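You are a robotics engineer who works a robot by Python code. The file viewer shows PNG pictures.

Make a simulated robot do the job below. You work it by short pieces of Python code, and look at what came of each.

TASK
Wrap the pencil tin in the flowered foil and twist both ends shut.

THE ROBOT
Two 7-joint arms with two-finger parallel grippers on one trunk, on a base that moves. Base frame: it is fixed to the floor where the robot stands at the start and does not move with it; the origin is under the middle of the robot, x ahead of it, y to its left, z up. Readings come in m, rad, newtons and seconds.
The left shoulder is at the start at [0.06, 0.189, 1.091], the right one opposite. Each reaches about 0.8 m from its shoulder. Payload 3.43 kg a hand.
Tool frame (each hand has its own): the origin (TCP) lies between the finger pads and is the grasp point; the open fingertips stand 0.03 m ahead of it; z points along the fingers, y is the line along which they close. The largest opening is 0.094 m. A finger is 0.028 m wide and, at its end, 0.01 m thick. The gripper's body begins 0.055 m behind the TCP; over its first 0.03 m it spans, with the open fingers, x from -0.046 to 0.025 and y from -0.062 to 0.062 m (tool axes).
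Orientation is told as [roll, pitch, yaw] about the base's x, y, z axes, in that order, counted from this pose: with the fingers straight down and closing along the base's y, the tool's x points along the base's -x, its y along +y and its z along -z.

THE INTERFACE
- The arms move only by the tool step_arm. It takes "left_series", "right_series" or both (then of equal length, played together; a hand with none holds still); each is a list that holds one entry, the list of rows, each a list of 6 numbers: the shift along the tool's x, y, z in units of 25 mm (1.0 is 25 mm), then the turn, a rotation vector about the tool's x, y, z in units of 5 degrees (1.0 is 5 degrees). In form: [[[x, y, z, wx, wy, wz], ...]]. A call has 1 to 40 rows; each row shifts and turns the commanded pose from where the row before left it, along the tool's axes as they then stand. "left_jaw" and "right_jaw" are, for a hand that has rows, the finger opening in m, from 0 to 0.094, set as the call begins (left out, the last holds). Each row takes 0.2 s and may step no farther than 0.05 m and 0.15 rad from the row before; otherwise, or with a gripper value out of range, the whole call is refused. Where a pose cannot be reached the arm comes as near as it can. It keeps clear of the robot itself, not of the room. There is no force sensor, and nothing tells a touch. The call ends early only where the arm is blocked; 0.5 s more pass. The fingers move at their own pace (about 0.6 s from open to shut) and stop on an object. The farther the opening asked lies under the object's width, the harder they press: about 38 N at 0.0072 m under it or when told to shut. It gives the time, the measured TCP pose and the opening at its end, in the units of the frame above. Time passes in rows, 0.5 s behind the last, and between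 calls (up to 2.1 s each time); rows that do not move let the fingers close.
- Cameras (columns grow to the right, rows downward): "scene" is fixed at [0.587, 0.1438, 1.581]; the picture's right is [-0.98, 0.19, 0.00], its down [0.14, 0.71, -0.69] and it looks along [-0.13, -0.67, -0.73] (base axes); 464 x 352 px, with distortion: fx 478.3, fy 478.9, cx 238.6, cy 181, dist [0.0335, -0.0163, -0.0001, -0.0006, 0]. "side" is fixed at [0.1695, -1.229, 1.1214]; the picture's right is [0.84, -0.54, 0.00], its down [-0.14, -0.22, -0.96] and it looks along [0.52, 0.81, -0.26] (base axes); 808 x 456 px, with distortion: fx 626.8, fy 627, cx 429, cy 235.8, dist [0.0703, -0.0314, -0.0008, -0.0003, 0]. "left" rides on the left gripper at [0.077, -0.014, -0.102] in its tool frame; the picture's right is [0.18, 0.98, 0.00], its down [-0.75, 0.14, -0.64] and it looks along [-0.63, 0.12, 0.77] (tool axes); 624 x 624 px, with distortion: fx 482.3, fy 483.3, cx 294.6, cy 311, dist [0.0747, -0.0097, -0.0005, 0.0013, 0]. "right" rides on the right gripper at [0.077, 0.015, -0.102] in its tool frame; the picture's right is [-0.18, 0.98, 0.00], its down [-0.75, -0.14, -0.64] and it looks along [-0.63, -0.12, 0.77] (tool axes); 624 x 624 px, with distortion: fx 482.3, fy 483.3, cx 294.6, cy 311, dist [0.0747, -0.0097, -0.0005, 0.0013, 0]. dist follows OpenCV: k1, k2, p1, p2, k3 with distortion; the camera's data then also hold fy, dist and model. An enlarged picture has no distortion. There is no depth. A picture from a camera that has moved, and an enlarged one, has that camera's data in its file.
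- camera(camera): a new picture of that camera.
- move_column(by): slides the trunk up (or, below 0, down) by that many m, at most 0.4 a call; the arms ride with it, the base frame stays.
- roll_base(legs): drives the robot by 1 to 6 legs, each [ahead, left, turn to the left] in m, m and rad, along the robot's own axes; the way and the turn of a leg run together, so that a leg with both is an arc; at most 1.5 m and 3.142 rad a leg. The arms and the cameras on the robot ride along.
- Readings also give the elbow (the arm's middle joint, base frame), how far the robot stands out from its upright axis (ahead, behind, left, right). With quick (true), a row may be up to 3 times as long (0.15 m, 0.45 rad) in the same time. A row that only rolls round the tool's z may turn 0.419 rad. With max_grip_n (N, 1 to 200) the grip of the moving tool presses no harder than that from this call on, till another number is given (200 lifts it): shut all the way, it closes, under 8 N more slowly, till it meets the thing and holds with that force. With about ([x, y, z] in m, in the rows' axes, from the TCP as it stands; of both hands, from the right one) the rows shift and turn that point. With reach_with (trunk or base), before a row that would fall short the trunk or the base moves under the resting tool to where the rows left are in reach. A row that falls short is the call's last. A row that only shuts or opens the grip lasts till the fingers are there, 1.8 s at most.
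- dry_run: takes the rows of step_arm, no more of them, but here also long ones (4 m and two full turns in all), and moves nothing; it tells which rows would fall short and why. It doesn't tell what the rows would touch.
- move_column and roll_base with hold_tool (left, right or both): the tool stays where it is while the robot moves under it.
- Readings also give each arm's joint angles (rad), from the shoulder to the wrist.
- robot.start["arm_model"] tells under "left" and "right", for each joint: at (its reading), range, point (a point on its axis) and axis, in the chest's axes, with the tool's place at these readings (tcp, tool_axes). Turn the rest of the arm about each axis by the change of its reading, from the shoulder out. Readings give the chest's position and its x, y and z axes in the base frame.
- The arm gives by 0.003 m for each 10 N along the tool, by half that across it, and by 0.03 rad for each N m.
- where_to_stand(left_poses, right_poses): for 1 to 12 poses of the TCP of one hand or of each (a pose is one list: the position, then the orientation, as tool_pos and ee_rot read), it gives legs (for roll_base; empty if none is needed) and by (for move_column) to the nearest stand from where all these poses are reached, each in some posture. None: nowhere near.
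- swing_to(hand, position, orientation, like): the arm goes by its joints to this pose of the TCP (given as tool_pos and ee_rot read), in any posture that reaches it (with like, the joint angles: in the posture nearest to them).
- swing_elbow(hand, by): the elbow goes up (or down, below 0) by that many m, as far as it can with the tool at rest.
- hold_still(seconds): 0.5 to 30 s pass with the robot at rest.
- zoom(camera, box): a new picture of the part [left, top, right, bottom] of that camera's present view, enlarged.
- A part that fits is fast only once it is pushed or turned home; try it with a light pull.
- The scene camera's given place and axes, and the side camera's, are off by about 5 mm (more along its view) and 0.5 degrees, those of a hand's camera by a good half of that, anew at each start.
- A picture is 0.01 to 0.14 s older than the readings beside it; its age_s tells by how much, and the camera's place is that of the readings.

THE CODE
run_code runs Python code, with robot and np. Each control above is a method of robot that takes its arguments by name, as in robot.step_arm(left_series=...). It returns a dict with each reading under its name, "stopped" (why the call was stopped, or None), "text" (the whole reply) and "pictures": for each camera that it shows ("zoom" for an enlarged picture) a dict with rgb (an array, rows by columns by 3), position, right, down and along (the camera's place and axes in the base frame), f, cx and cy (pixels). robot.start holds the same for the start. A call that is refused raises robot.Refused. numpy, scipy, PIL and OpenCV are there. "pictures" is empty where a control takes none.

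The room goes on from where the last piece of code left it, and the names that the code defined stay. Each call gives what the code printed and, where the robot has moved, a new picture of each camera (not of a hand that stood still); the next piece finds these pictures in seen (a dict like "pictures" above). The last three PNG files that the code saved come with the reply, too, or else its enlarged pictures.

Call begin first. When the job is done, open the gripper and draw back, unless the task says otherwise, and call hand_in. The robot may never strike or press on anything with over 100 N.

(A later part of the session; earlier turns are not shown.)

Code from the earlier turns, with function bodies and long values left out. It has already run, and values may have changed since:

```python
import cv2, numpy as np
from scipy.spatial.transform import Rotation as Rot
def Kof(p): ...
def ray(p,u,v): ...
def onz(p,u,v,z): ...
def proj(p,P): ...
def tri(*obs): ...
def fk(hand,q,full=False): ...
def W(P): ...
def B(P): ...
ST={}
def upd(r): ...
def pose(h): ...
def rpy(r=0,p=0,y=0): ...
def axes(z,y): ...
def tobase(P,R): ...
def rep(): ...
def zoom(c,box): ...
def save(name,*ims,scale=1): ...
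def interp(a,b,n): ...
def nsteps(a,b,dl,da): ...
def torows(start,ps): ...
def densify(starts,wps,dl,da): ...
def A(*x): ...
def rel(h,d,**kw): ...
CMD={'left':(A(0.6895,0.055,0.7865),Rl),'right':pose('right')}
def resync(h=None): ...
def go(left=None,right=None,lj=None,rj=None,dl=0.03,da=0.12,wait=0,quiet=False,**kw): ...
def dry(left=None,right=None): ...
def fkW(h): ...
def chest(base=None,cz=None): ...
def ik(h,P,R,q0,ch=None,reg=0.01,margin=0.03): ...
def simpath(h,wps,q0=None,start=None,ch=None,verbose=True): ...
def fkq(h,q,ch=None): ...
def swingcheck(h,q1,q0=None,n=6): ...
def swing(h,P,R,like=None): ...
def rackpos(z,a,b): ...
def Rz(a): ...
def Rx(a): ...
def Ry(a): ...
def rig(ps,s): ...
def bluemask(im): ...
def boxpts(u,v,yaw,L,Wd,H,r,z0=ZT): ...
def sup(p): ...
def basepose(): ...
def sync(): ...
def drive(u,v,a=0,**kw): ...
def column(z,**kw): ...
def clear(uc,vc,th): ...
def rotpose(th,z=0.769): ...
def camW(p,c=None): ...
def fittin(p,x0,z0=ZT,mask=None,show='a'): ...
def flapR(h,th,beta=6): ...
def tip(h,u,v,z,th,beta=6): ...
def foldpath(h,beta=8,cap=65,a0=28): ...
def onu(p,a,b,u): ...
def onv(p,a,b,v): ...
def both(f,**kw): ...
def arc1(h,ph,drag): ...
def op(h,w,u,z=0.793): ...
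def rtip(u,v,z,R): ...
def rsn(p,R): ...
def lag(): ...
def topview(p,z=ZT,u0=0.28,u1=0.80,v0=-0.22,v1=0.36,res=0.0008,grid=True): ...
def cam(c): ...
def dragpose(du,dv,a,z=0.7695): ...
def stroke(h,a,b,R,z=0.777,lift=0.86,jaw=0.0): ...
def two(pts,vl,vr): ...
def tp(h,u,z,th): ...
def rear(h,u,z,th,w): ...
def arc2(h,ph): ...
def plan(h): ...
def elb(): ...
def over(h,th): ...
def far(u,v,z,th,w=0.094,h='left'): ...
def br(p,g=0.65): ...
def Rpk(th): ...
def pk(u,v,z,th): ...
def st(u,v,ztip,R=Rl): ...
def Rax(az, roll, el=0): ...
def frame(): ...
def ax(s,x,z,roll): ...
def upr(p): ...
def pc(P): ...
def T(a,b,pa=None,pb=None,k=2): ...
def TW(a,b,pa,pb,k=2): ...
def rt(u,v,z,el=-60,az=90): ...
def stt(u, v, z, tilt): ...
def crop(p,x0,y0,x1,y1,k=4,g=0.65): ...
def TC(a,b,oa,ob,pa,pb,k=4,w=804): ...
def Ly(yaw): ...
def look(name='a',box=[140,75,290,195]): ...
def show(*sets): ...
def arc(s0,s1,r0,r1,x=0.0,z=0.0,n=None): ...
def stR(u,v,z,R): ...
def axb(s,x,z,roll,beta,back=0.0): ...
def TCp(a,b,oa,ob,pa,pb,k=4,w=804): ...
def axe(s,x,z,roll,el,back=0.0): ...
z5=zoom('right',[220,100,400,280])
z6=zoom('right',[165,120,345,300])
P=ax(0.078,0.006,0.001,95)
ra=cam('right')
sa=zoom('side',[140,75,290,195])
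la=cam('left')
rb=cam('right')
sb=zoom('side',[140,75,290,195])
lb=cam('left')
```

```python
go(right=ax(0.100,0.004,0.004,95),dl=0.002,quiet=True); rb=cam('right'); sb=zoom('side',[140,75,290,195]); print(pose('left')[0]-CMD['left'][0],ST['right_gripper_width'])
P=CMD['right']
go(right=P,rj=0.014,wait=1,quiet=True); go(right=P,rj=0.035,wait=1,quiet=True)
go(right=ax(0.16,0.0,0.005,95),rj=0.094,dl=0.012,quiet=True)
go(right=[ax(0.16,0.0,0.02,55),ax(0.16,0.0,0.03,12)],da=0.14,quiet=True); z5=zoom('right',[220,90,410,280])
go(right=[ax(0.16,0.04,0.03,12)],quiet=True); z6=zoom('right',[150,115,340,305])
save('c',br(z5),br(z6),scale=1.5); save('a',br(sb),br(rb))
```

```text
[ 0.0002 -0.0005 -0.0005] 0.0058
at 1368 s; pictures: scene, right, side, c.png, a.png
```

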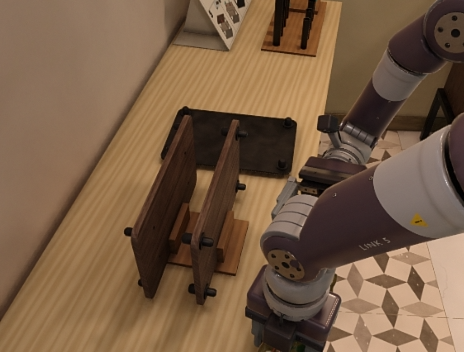

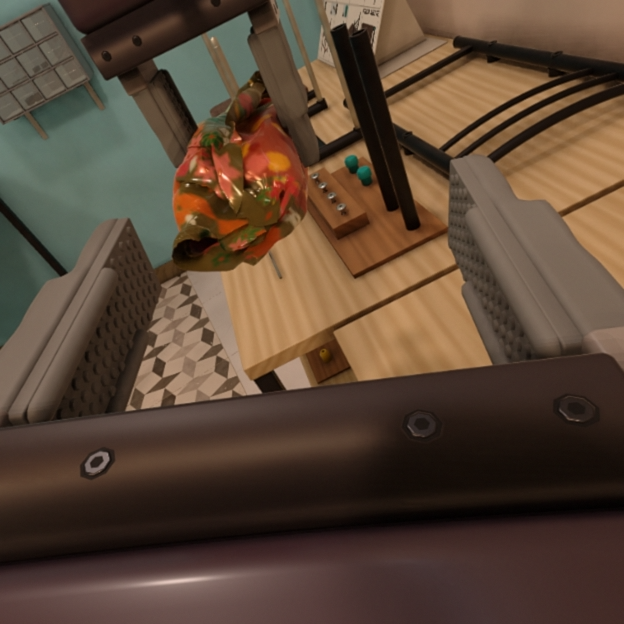

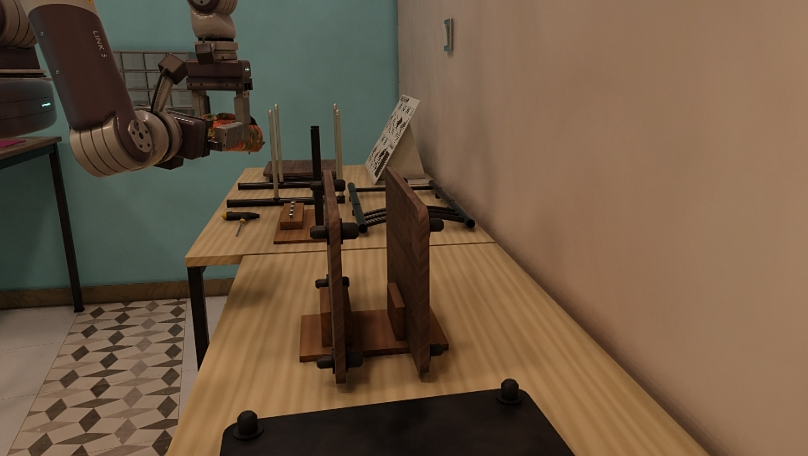

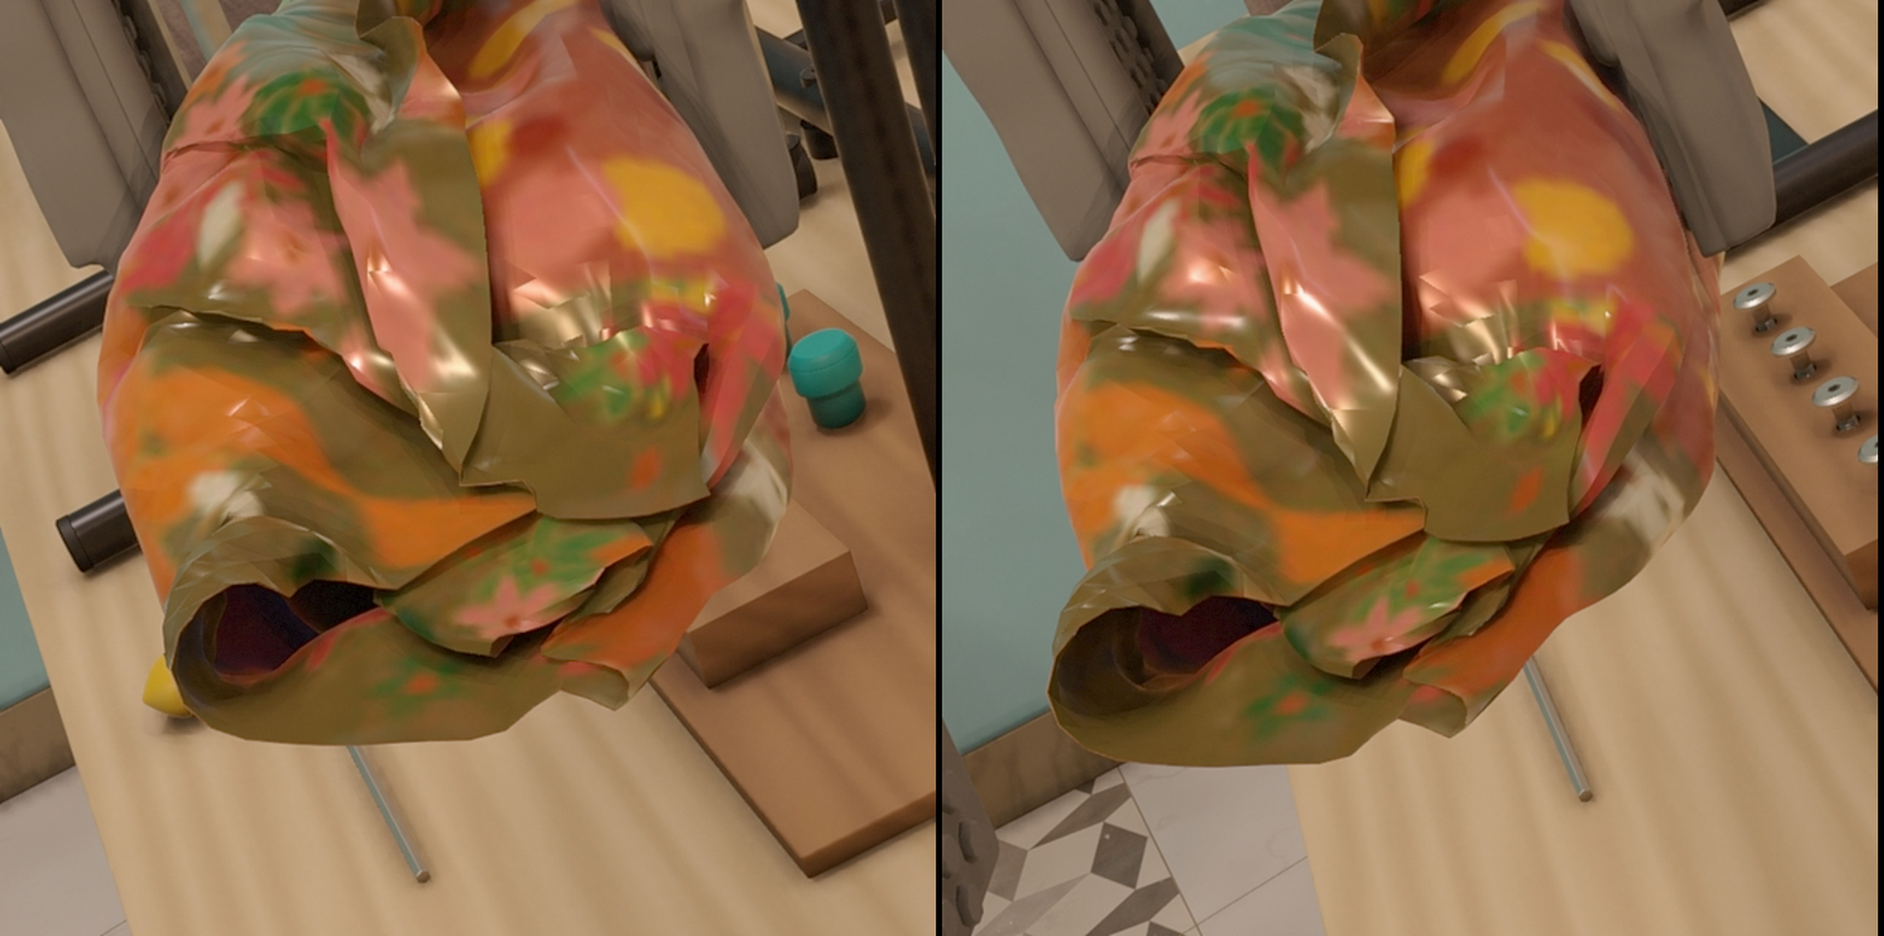

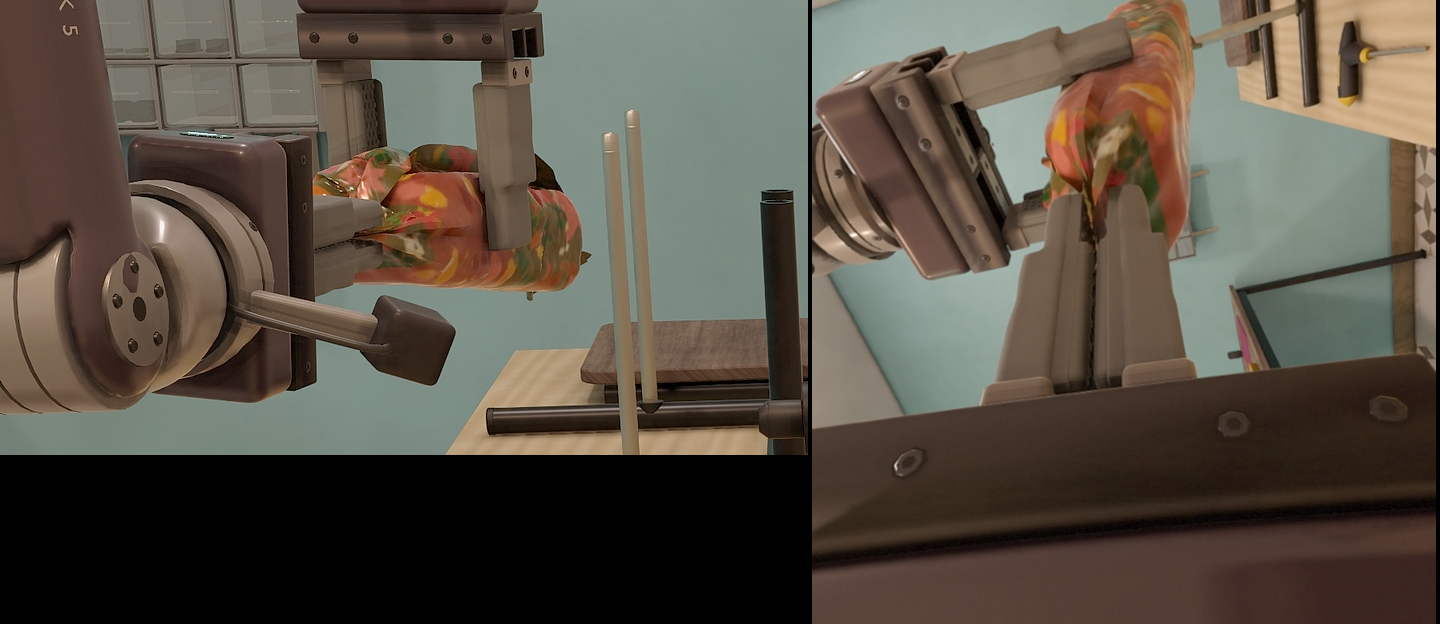

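```python
for n,a,b in [('corner',(708,493),(1569,521)),('edge',(536,510),(1425,530)),('rimfar',(707,344),(1600,366)),('orangerim',(385,590),(1283,605)),('innerpink',(495,655),(1356,677)),('rimk',(617,709),(1451,738)),('green',(422,683),(1287,708)),('flapk',(462,483),(1366,498)),('pinktip',(323,120),(1248,143)),('yellow',(665,205),(1578,228)),('seamloop',(178,600),(1060,625))]:
    print(n,T(a,(b[0]-942,b[1]),z5,z6,k=1.5))
```

```text
corner (array([0.114, 0.024, 0.013]), array([0.0001, 0.0001]))
edge (array([0.106, 0.01 , 0.013]), array([0.0001, 0.0001]))
rimfar (array([0.091, 0.028, 0.014]), array([0.0002, 0.0002]))
orangerim (array([ 0.11 , -0.004,  0.012]), array([0.0002, 0.0002]))
innerpink (array([0.127, 0.005, 0.012]), array([0.0002, 0.0002]))
rimk (array([0.137, 0.014, 0.01 ]), array([0.0001, 0.0001]))
green (array([ 0.129, -0.   ,  0.013]), array([0., 0.]))
flapk (array([0.099, 0.004, 0.014]), array([0.0002, 0.0002]))
pinktip (array([0.069, 0.001, 0.038]), array([0.0003, 0.0003]))
yellow (array([0.073, 0.028, 0.021]), array([0.0001, 0.0001]))
seamloop (array([ 0.122, -0.017,  0.024]), array([0.0001, 0.0001]))
at 1368 s; pictures: none, as the robot has not moved
```

```python
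go(right=[ax(0.16,0.03,0.02,40),ax(0.16,0.03,0.015,70)],da=0.14,wait=2,quiet=True); r7=cam('right')
z7=zoom('right',[170,130,370,330])
save('c',br(z6),br(z7),scale=1.5)
```

```text
at 1371 s; pictures: scene, right, side, c.png
```

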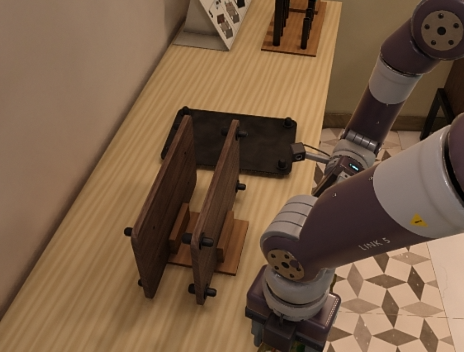

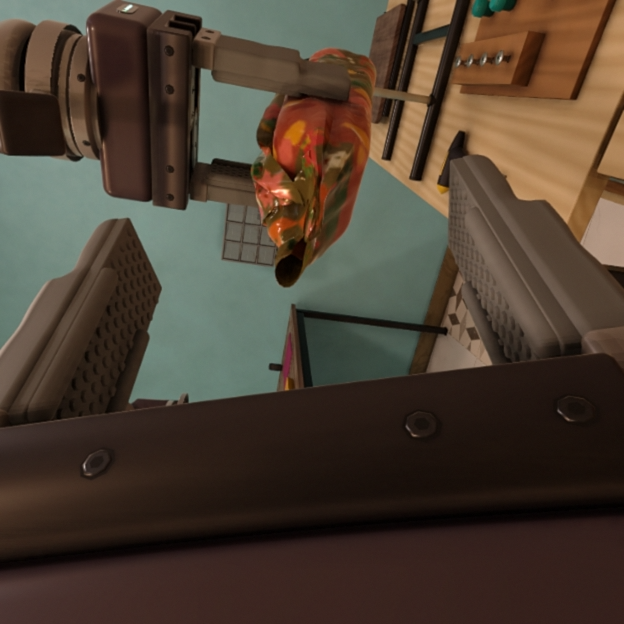

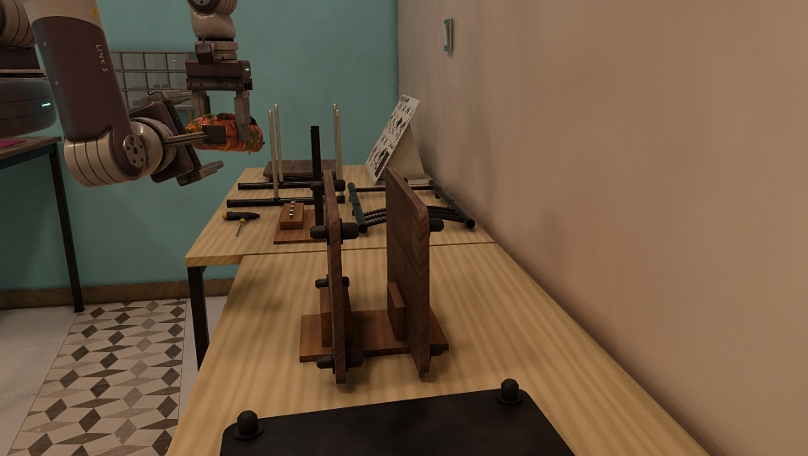

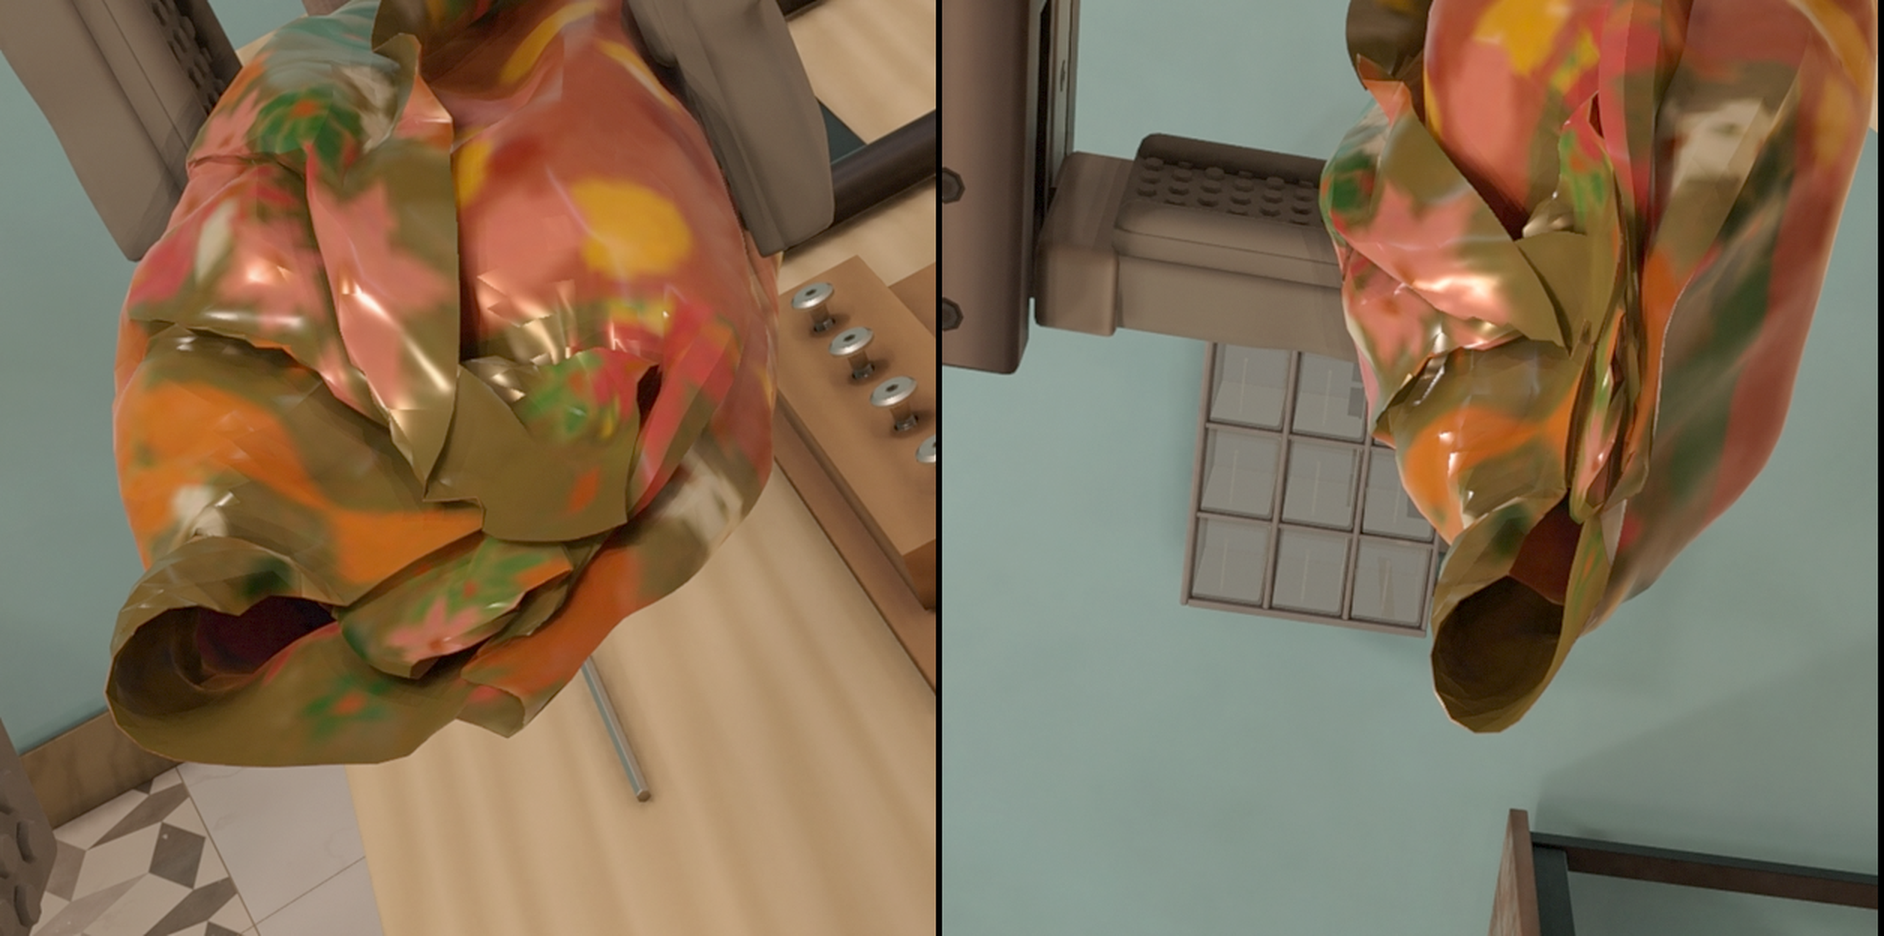

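```python
for n,a,b in [('yellow',(636,228),(1520,30)),('flapk',(424,498),(1566,348)),('rimfar',(658,366),(1598,95)),('rimk',(509,738),(1615,568)),('innerpink',(414,677),(1581,522)),('greenfl',(305,125),(1352,187)),('orangerim',(341,605),(1567,495)),('flower',(715,495),(1733,135)),('leftfingertip corner',(758,252),(1733,135))][:-1]:
    print(n,T(a,(b[0]-942,b[1]),z6,z7,k=1.5))
```

```text
yellow (array([0.063, 0.025, 0.016]), array([0.0004, 0.0004]))
flapk (array([ 0.082, -0.   ,  0.007]), array([0.0008, 0.0008]))
rimfar (array([0.077, 0.025, 0.008]), array([0.0002, 0.0002]))
rimk (array([0.134, 0.01 , 0.007]), array([0.0025, 0.0025]))
innerpink (array([0.116, 0.001, 0.007]), array([0.0003, 0.0003]))
greenfl (array([ 0.035, -0.007,  0.031]), array([0.0007, 0.0007]))
orangerim (array([ 0.096, -0.009,  0.006]), array([0.0002, 0.0002]))
flower (array([ 0.081,  0.025, -0.004]), array([0.0002, 0.0002]))
at 1371 s; pictures: none, as the robot has not moved
```

```python
go(right=[ax(0.14,0.01,0.008,92)],da=0.14,quiet=True)
go(right=ax(0.081,0.007,0.006,92),rj=0.06,dl=0.01,quiet=True); ims=[]
for j,z_ in [(0.046,0.010),(0.034,0.015),(0.024,0.019),(0.016,0.022),(0.010,0.024),(0.007,0.024),(0.0035,0.024)]:
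    go(right=ax(0.081,0.007,z_,92),rj=j,dl=0.003,wait=1,quiet=True); print(j,ST['right_gripper_width'])
    if j in (0.034,0.016,0.0035): ims.append(br(cam('right')))
sb=zoom('side',[140,75,290,195]); lb=cam('left')
save('b',*ims); save('a',br(sb),br(lb))
```

```text
0.046 0.0456
0.034 0.0334
0.024 0.0238
0.016 0.014
0.01 0.0098
0.007 0.0069
0.0035 0.0036
at 1379 s; pictures: scene, right, side, b.png, a.png
```

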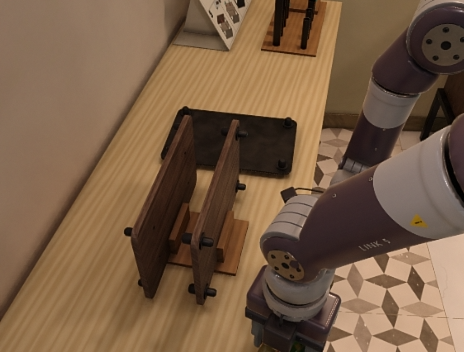

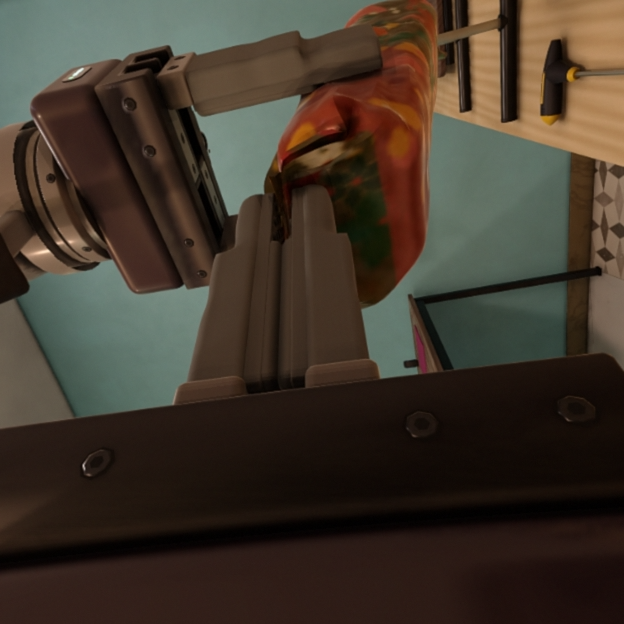

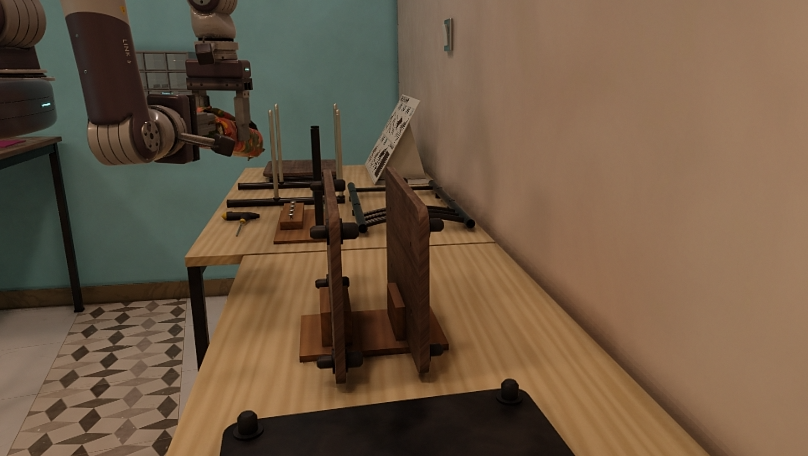

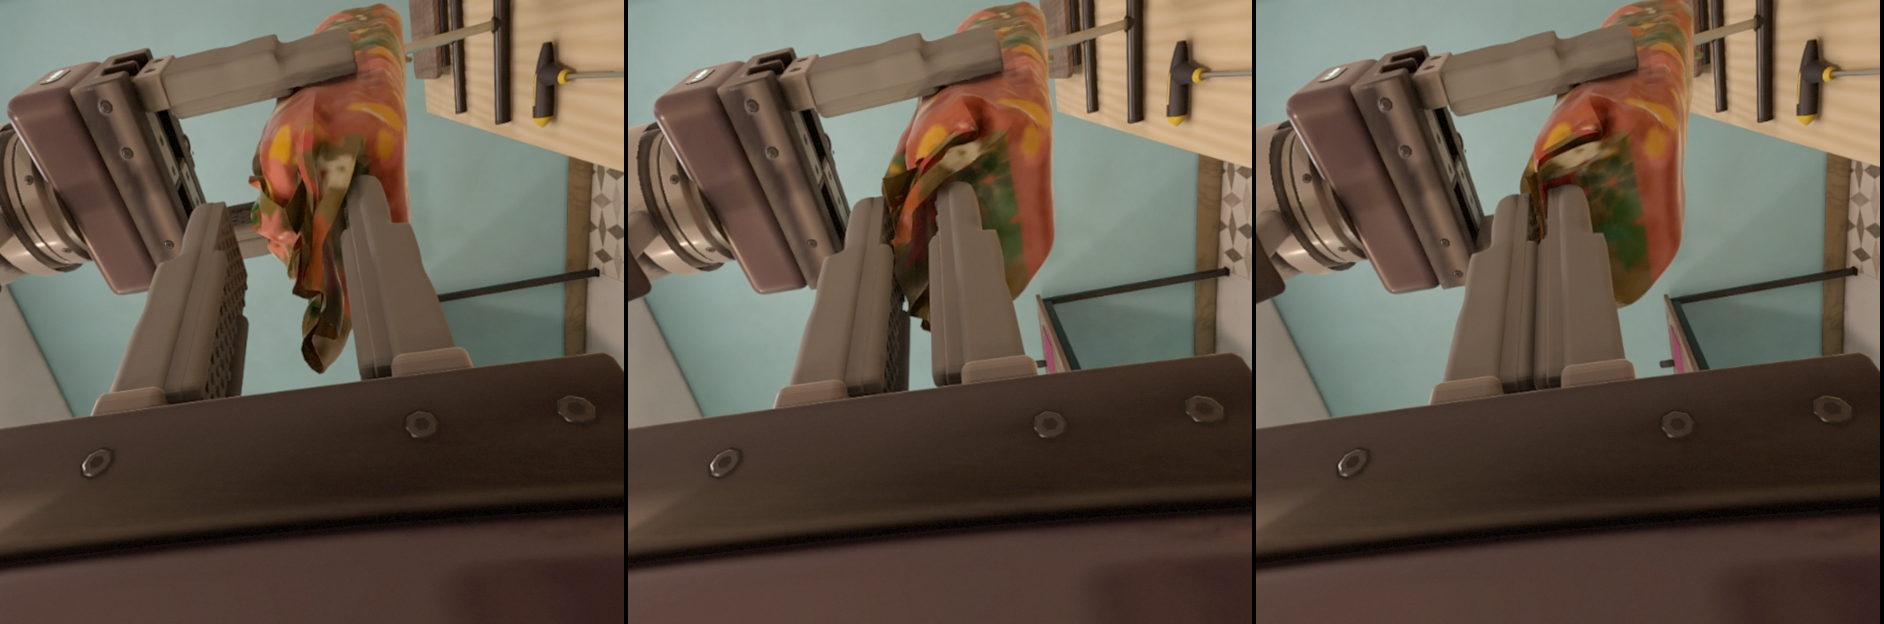

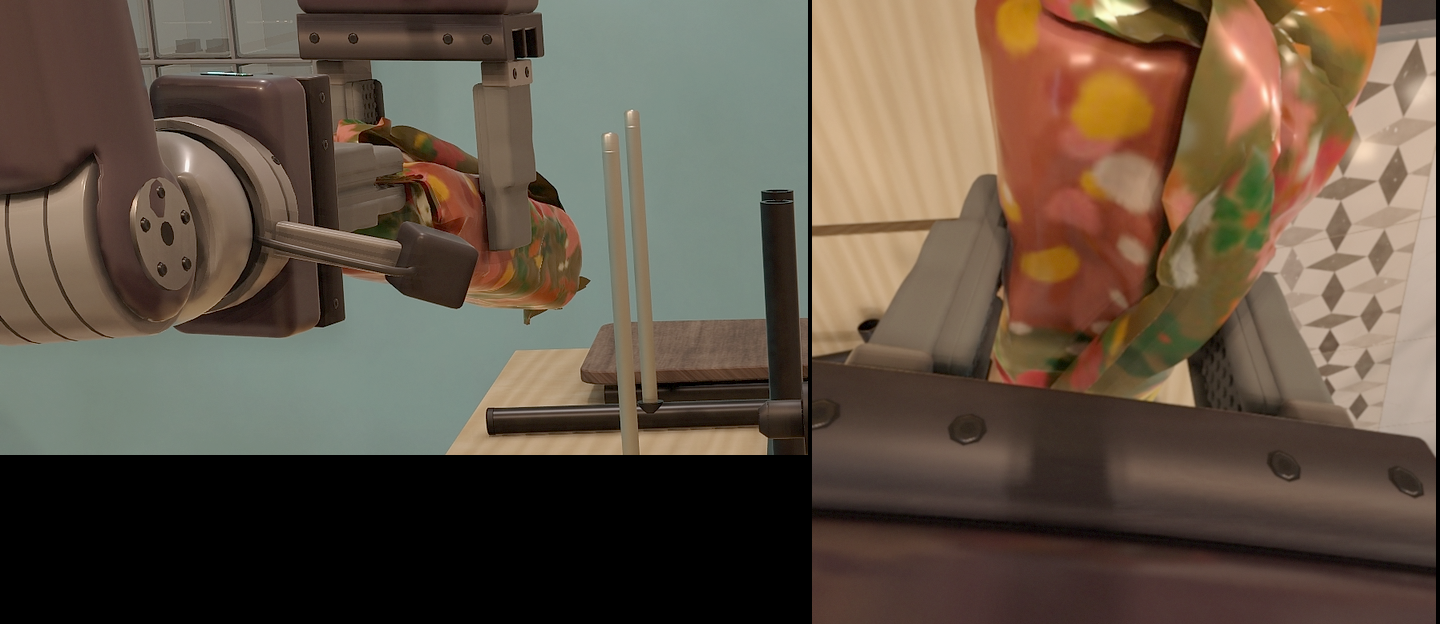

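```python
go(right=ax(0.090,0.005,0.014,92),dl=0.002,quiet=True); ra=cam('right'); sa=zoom('side',[140,75,290,195]); la=cam('left'); print(pose('left')[0]-CMD['left'][0],ST['right_gripper_width'])
go(right=ax(0.098,0.003,0.005,92),dl=0.002,quiet=True); rb=cam('right'); sb=zoom('side',[140,75,290,195]); lb=cam('left'); print(pose('left')[0]-CMD['left'][0],ST['right_gripper_width'])
save('b',br(ra),br(rb)); save('a',br(sa),br(sb)); save('c',br(la),br(lb))
```

```text
[ 0.0002 -0.0006 -0.0006] 0.0036
[ 0.0002 -0.0006 -0.0006] 0.0036
at 1383 s; pictures: scene, right, side, b.png, a.png, c.png
```

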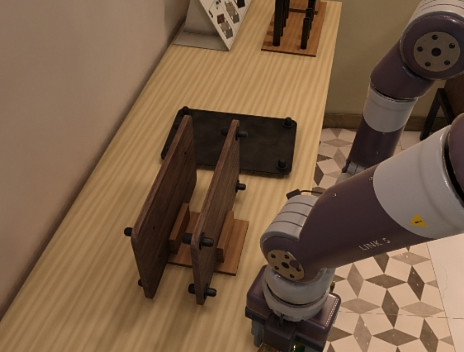

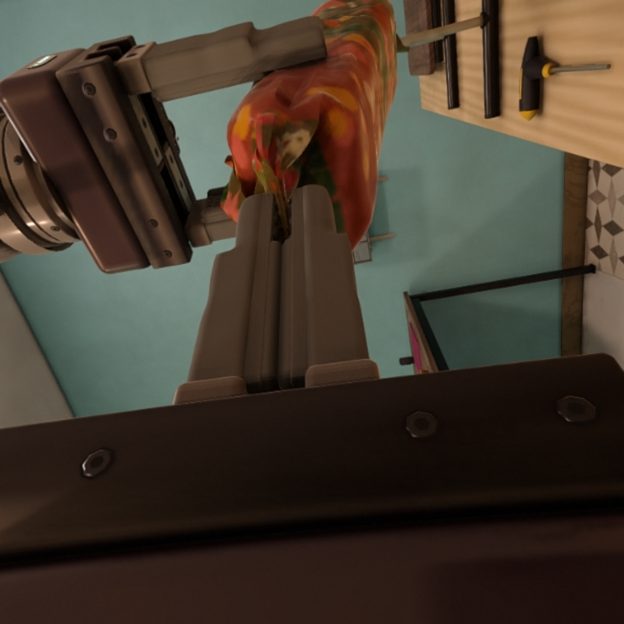

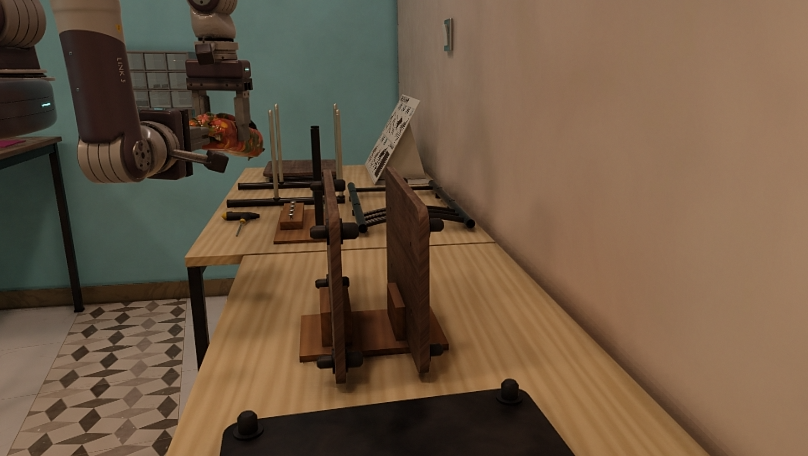

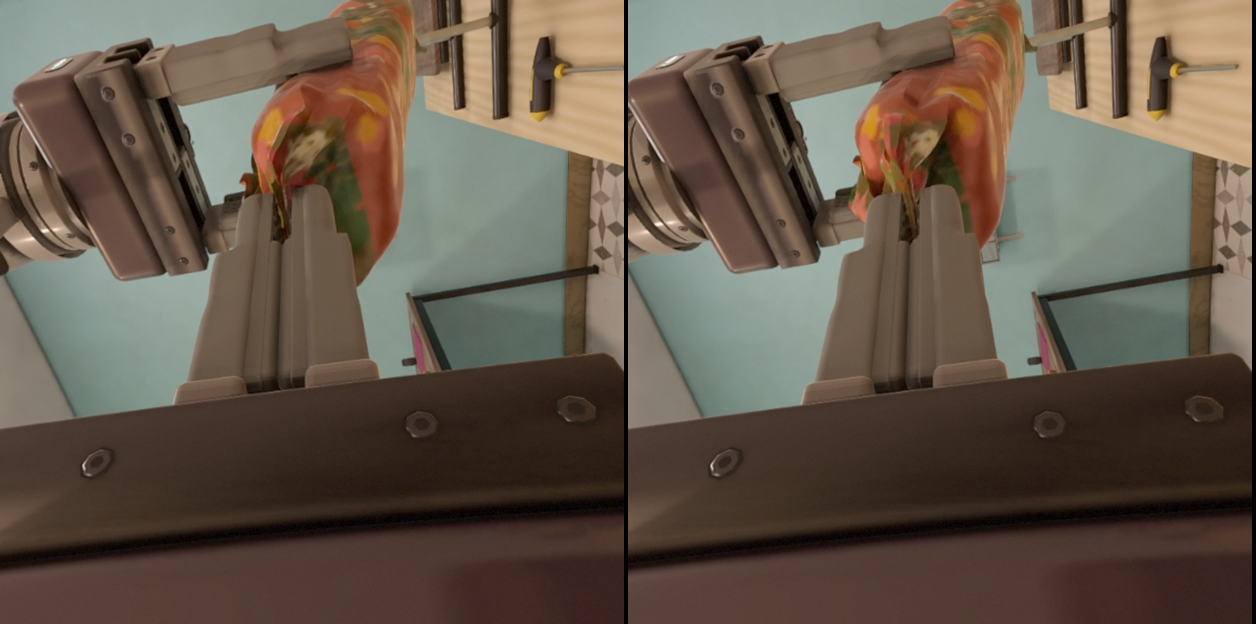

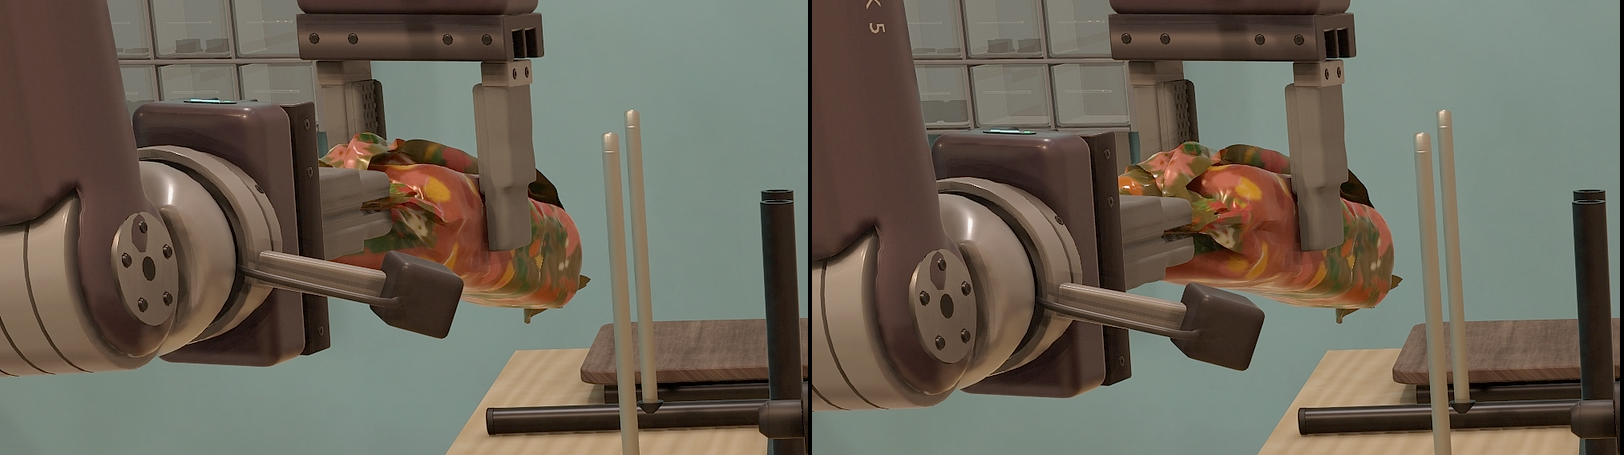

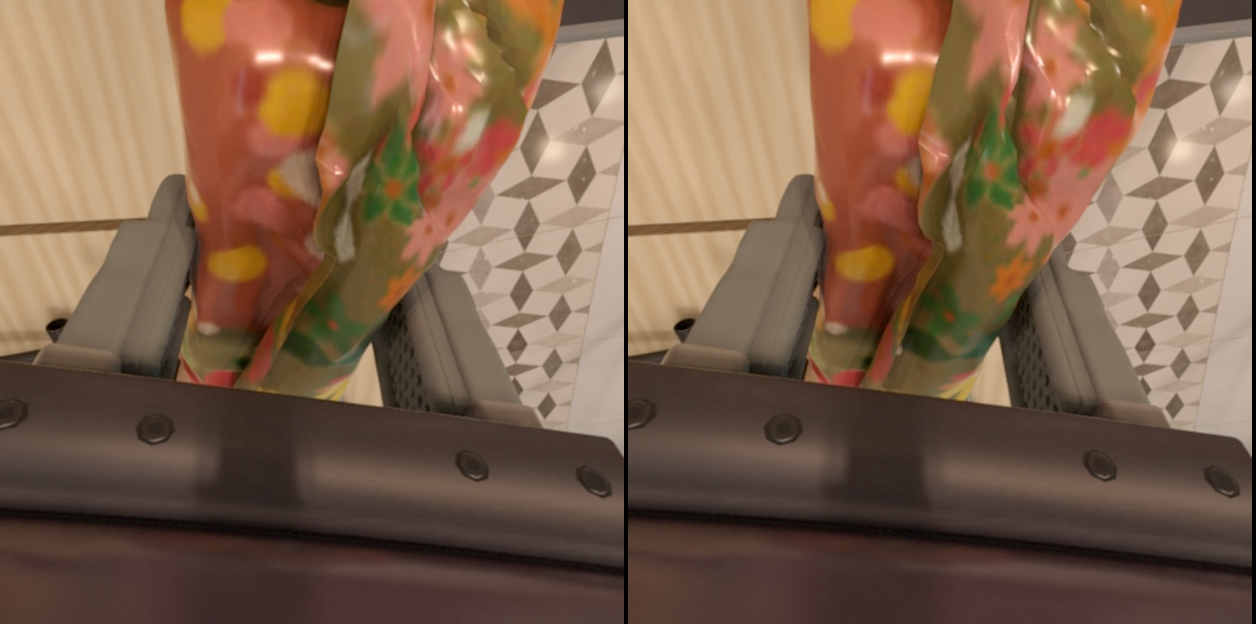

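```python
go(right=ax(0.105,0.002,0.0,92),dl=0.0015,quiet=True); rb=cam('right'); sb=zoom('side',[140,75,290,195]); lb=cam('left'); print(pose('left')[0]-CMD['left'][0],ST['right_gripper_width'])
z=zoom('right',[200,60,420,280])
save('b',br(rb),br(z),br(lb)); save('a',br(sb))
```

```text
[ 0.0002 -0.0007 -0.0005] 0.0039
at 1384 s; pictures: scene, right, side, b.png, a.png
```

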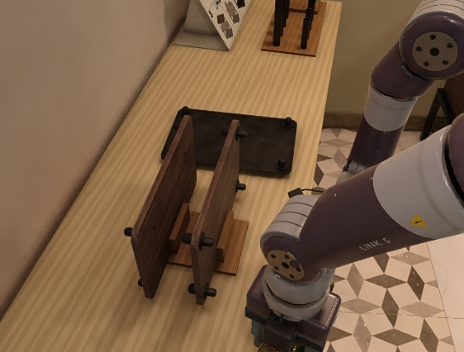

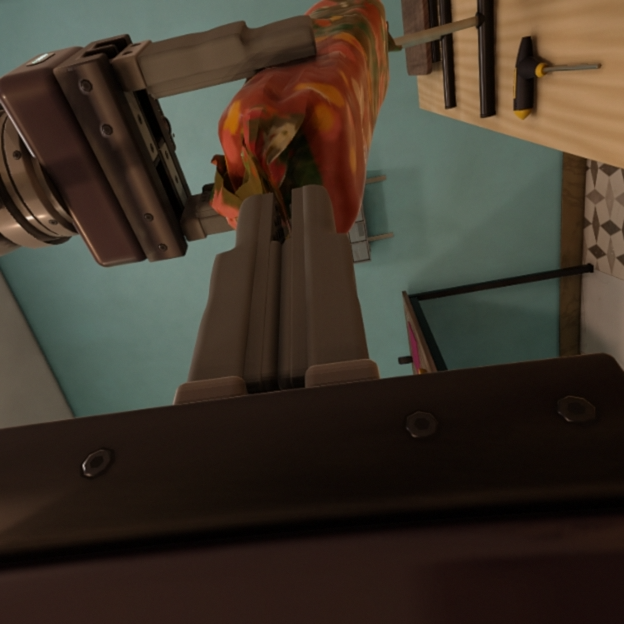

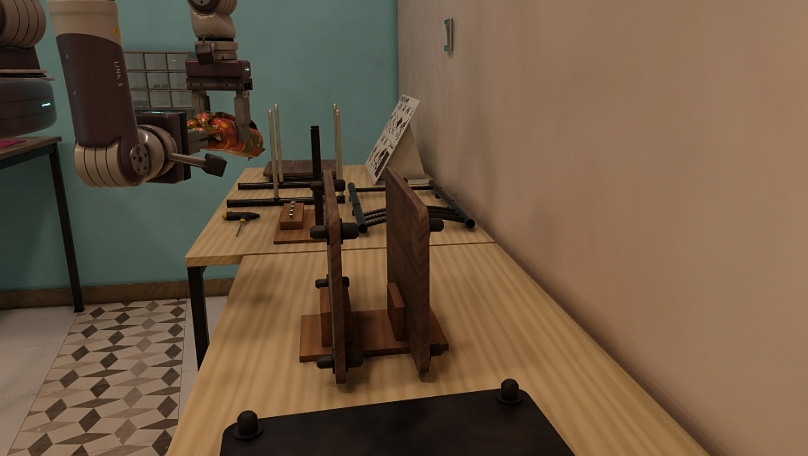

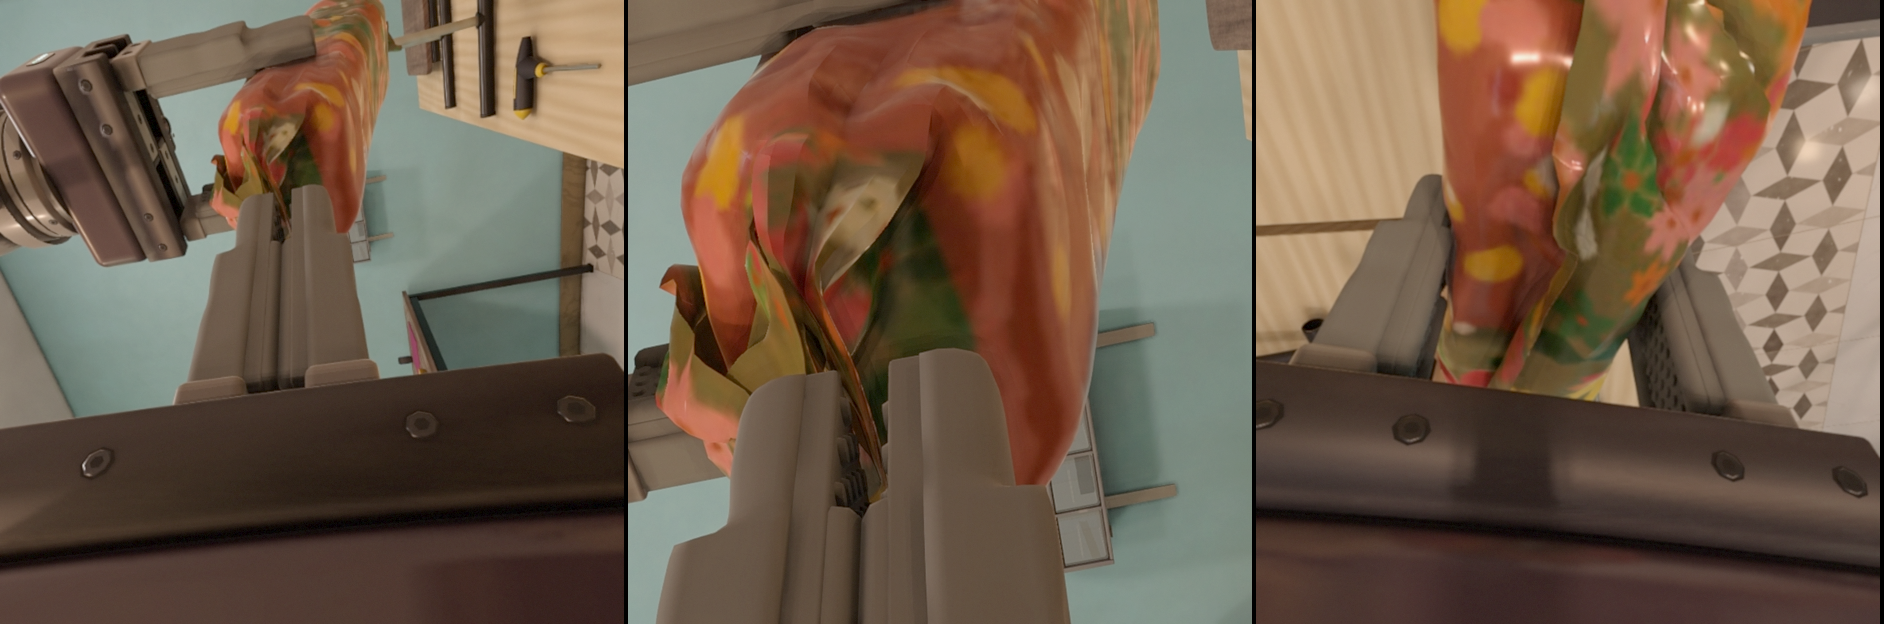

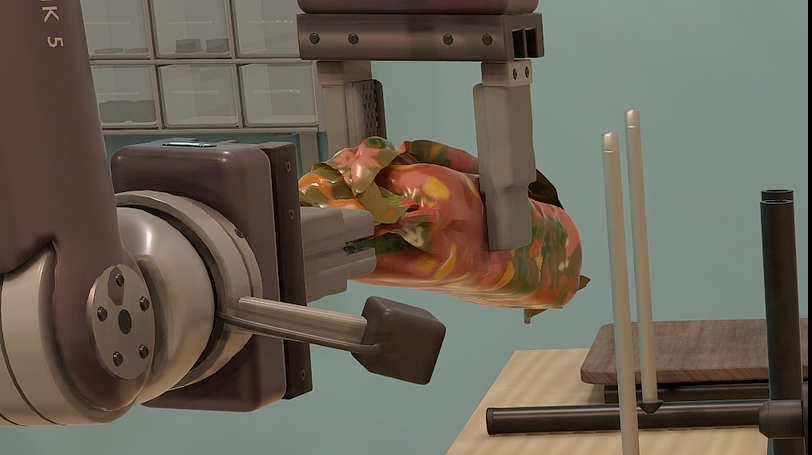

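```python
P=CMD['right']
go(right=P,rj=0.012,wait=1,quiet=True); go(right=P,rj=0.035,wait=1,quiet=True)
go(right=ax(0.17,0.0,0.005,92),rj=0.094,dl=0.012,quiet=True)
def lpitch(a,yaw=75):
    d=Rax(yaw,0)[:,2]; xd=A(d[1],-d[0],0)
    R=Rot.from_rotvec(xd*np.radians(a)).as_matrix()@Ly(yaw)
    return (A(0.48,0.092,1.0)-0.018*R[:,2],R)
print(lpitch(11)[1].round(2)); simpath('left',[lpitch(11)])
go(left=lpitch(11),da=0.03); sb=zoom('side',[140,75,290,195])
go(right=[ax(0.17,0.03,0.015,70)],da=0.14,wait=2,quiet=True); r7=cam('right'); z7=zoom('right',[170,90,370,290])
go(right=[ax(0.17,0.0,0.03,12)],da=0.14,wait=2,quiet=True); z6=zoom('right',[210,80,410,280])
save('c',br(z6),br(z7),scale=1.5); save('a',br(sb))
```

```text
[[-0.25 -0.97  0.05]
 [-0.95  0.26  0.18]
 [-0.19  0.   -0.98]]
  [0.479 0.089 1.018] q [-0.45  0.42  0.43  1.66 -0.3   0.69  1.99] err 0.0
left at [0.4805 0.0873 1.0162] err [ 1.4 -1.4 -1.5] ang [ 0.  -0.   0.3] w 0.0562 q [-0.45  0.41  0.44  1.66 -0.3   0.7   2.  ]
at 1393 s; pictures: scene, right, left, side, c.png, a.png
```

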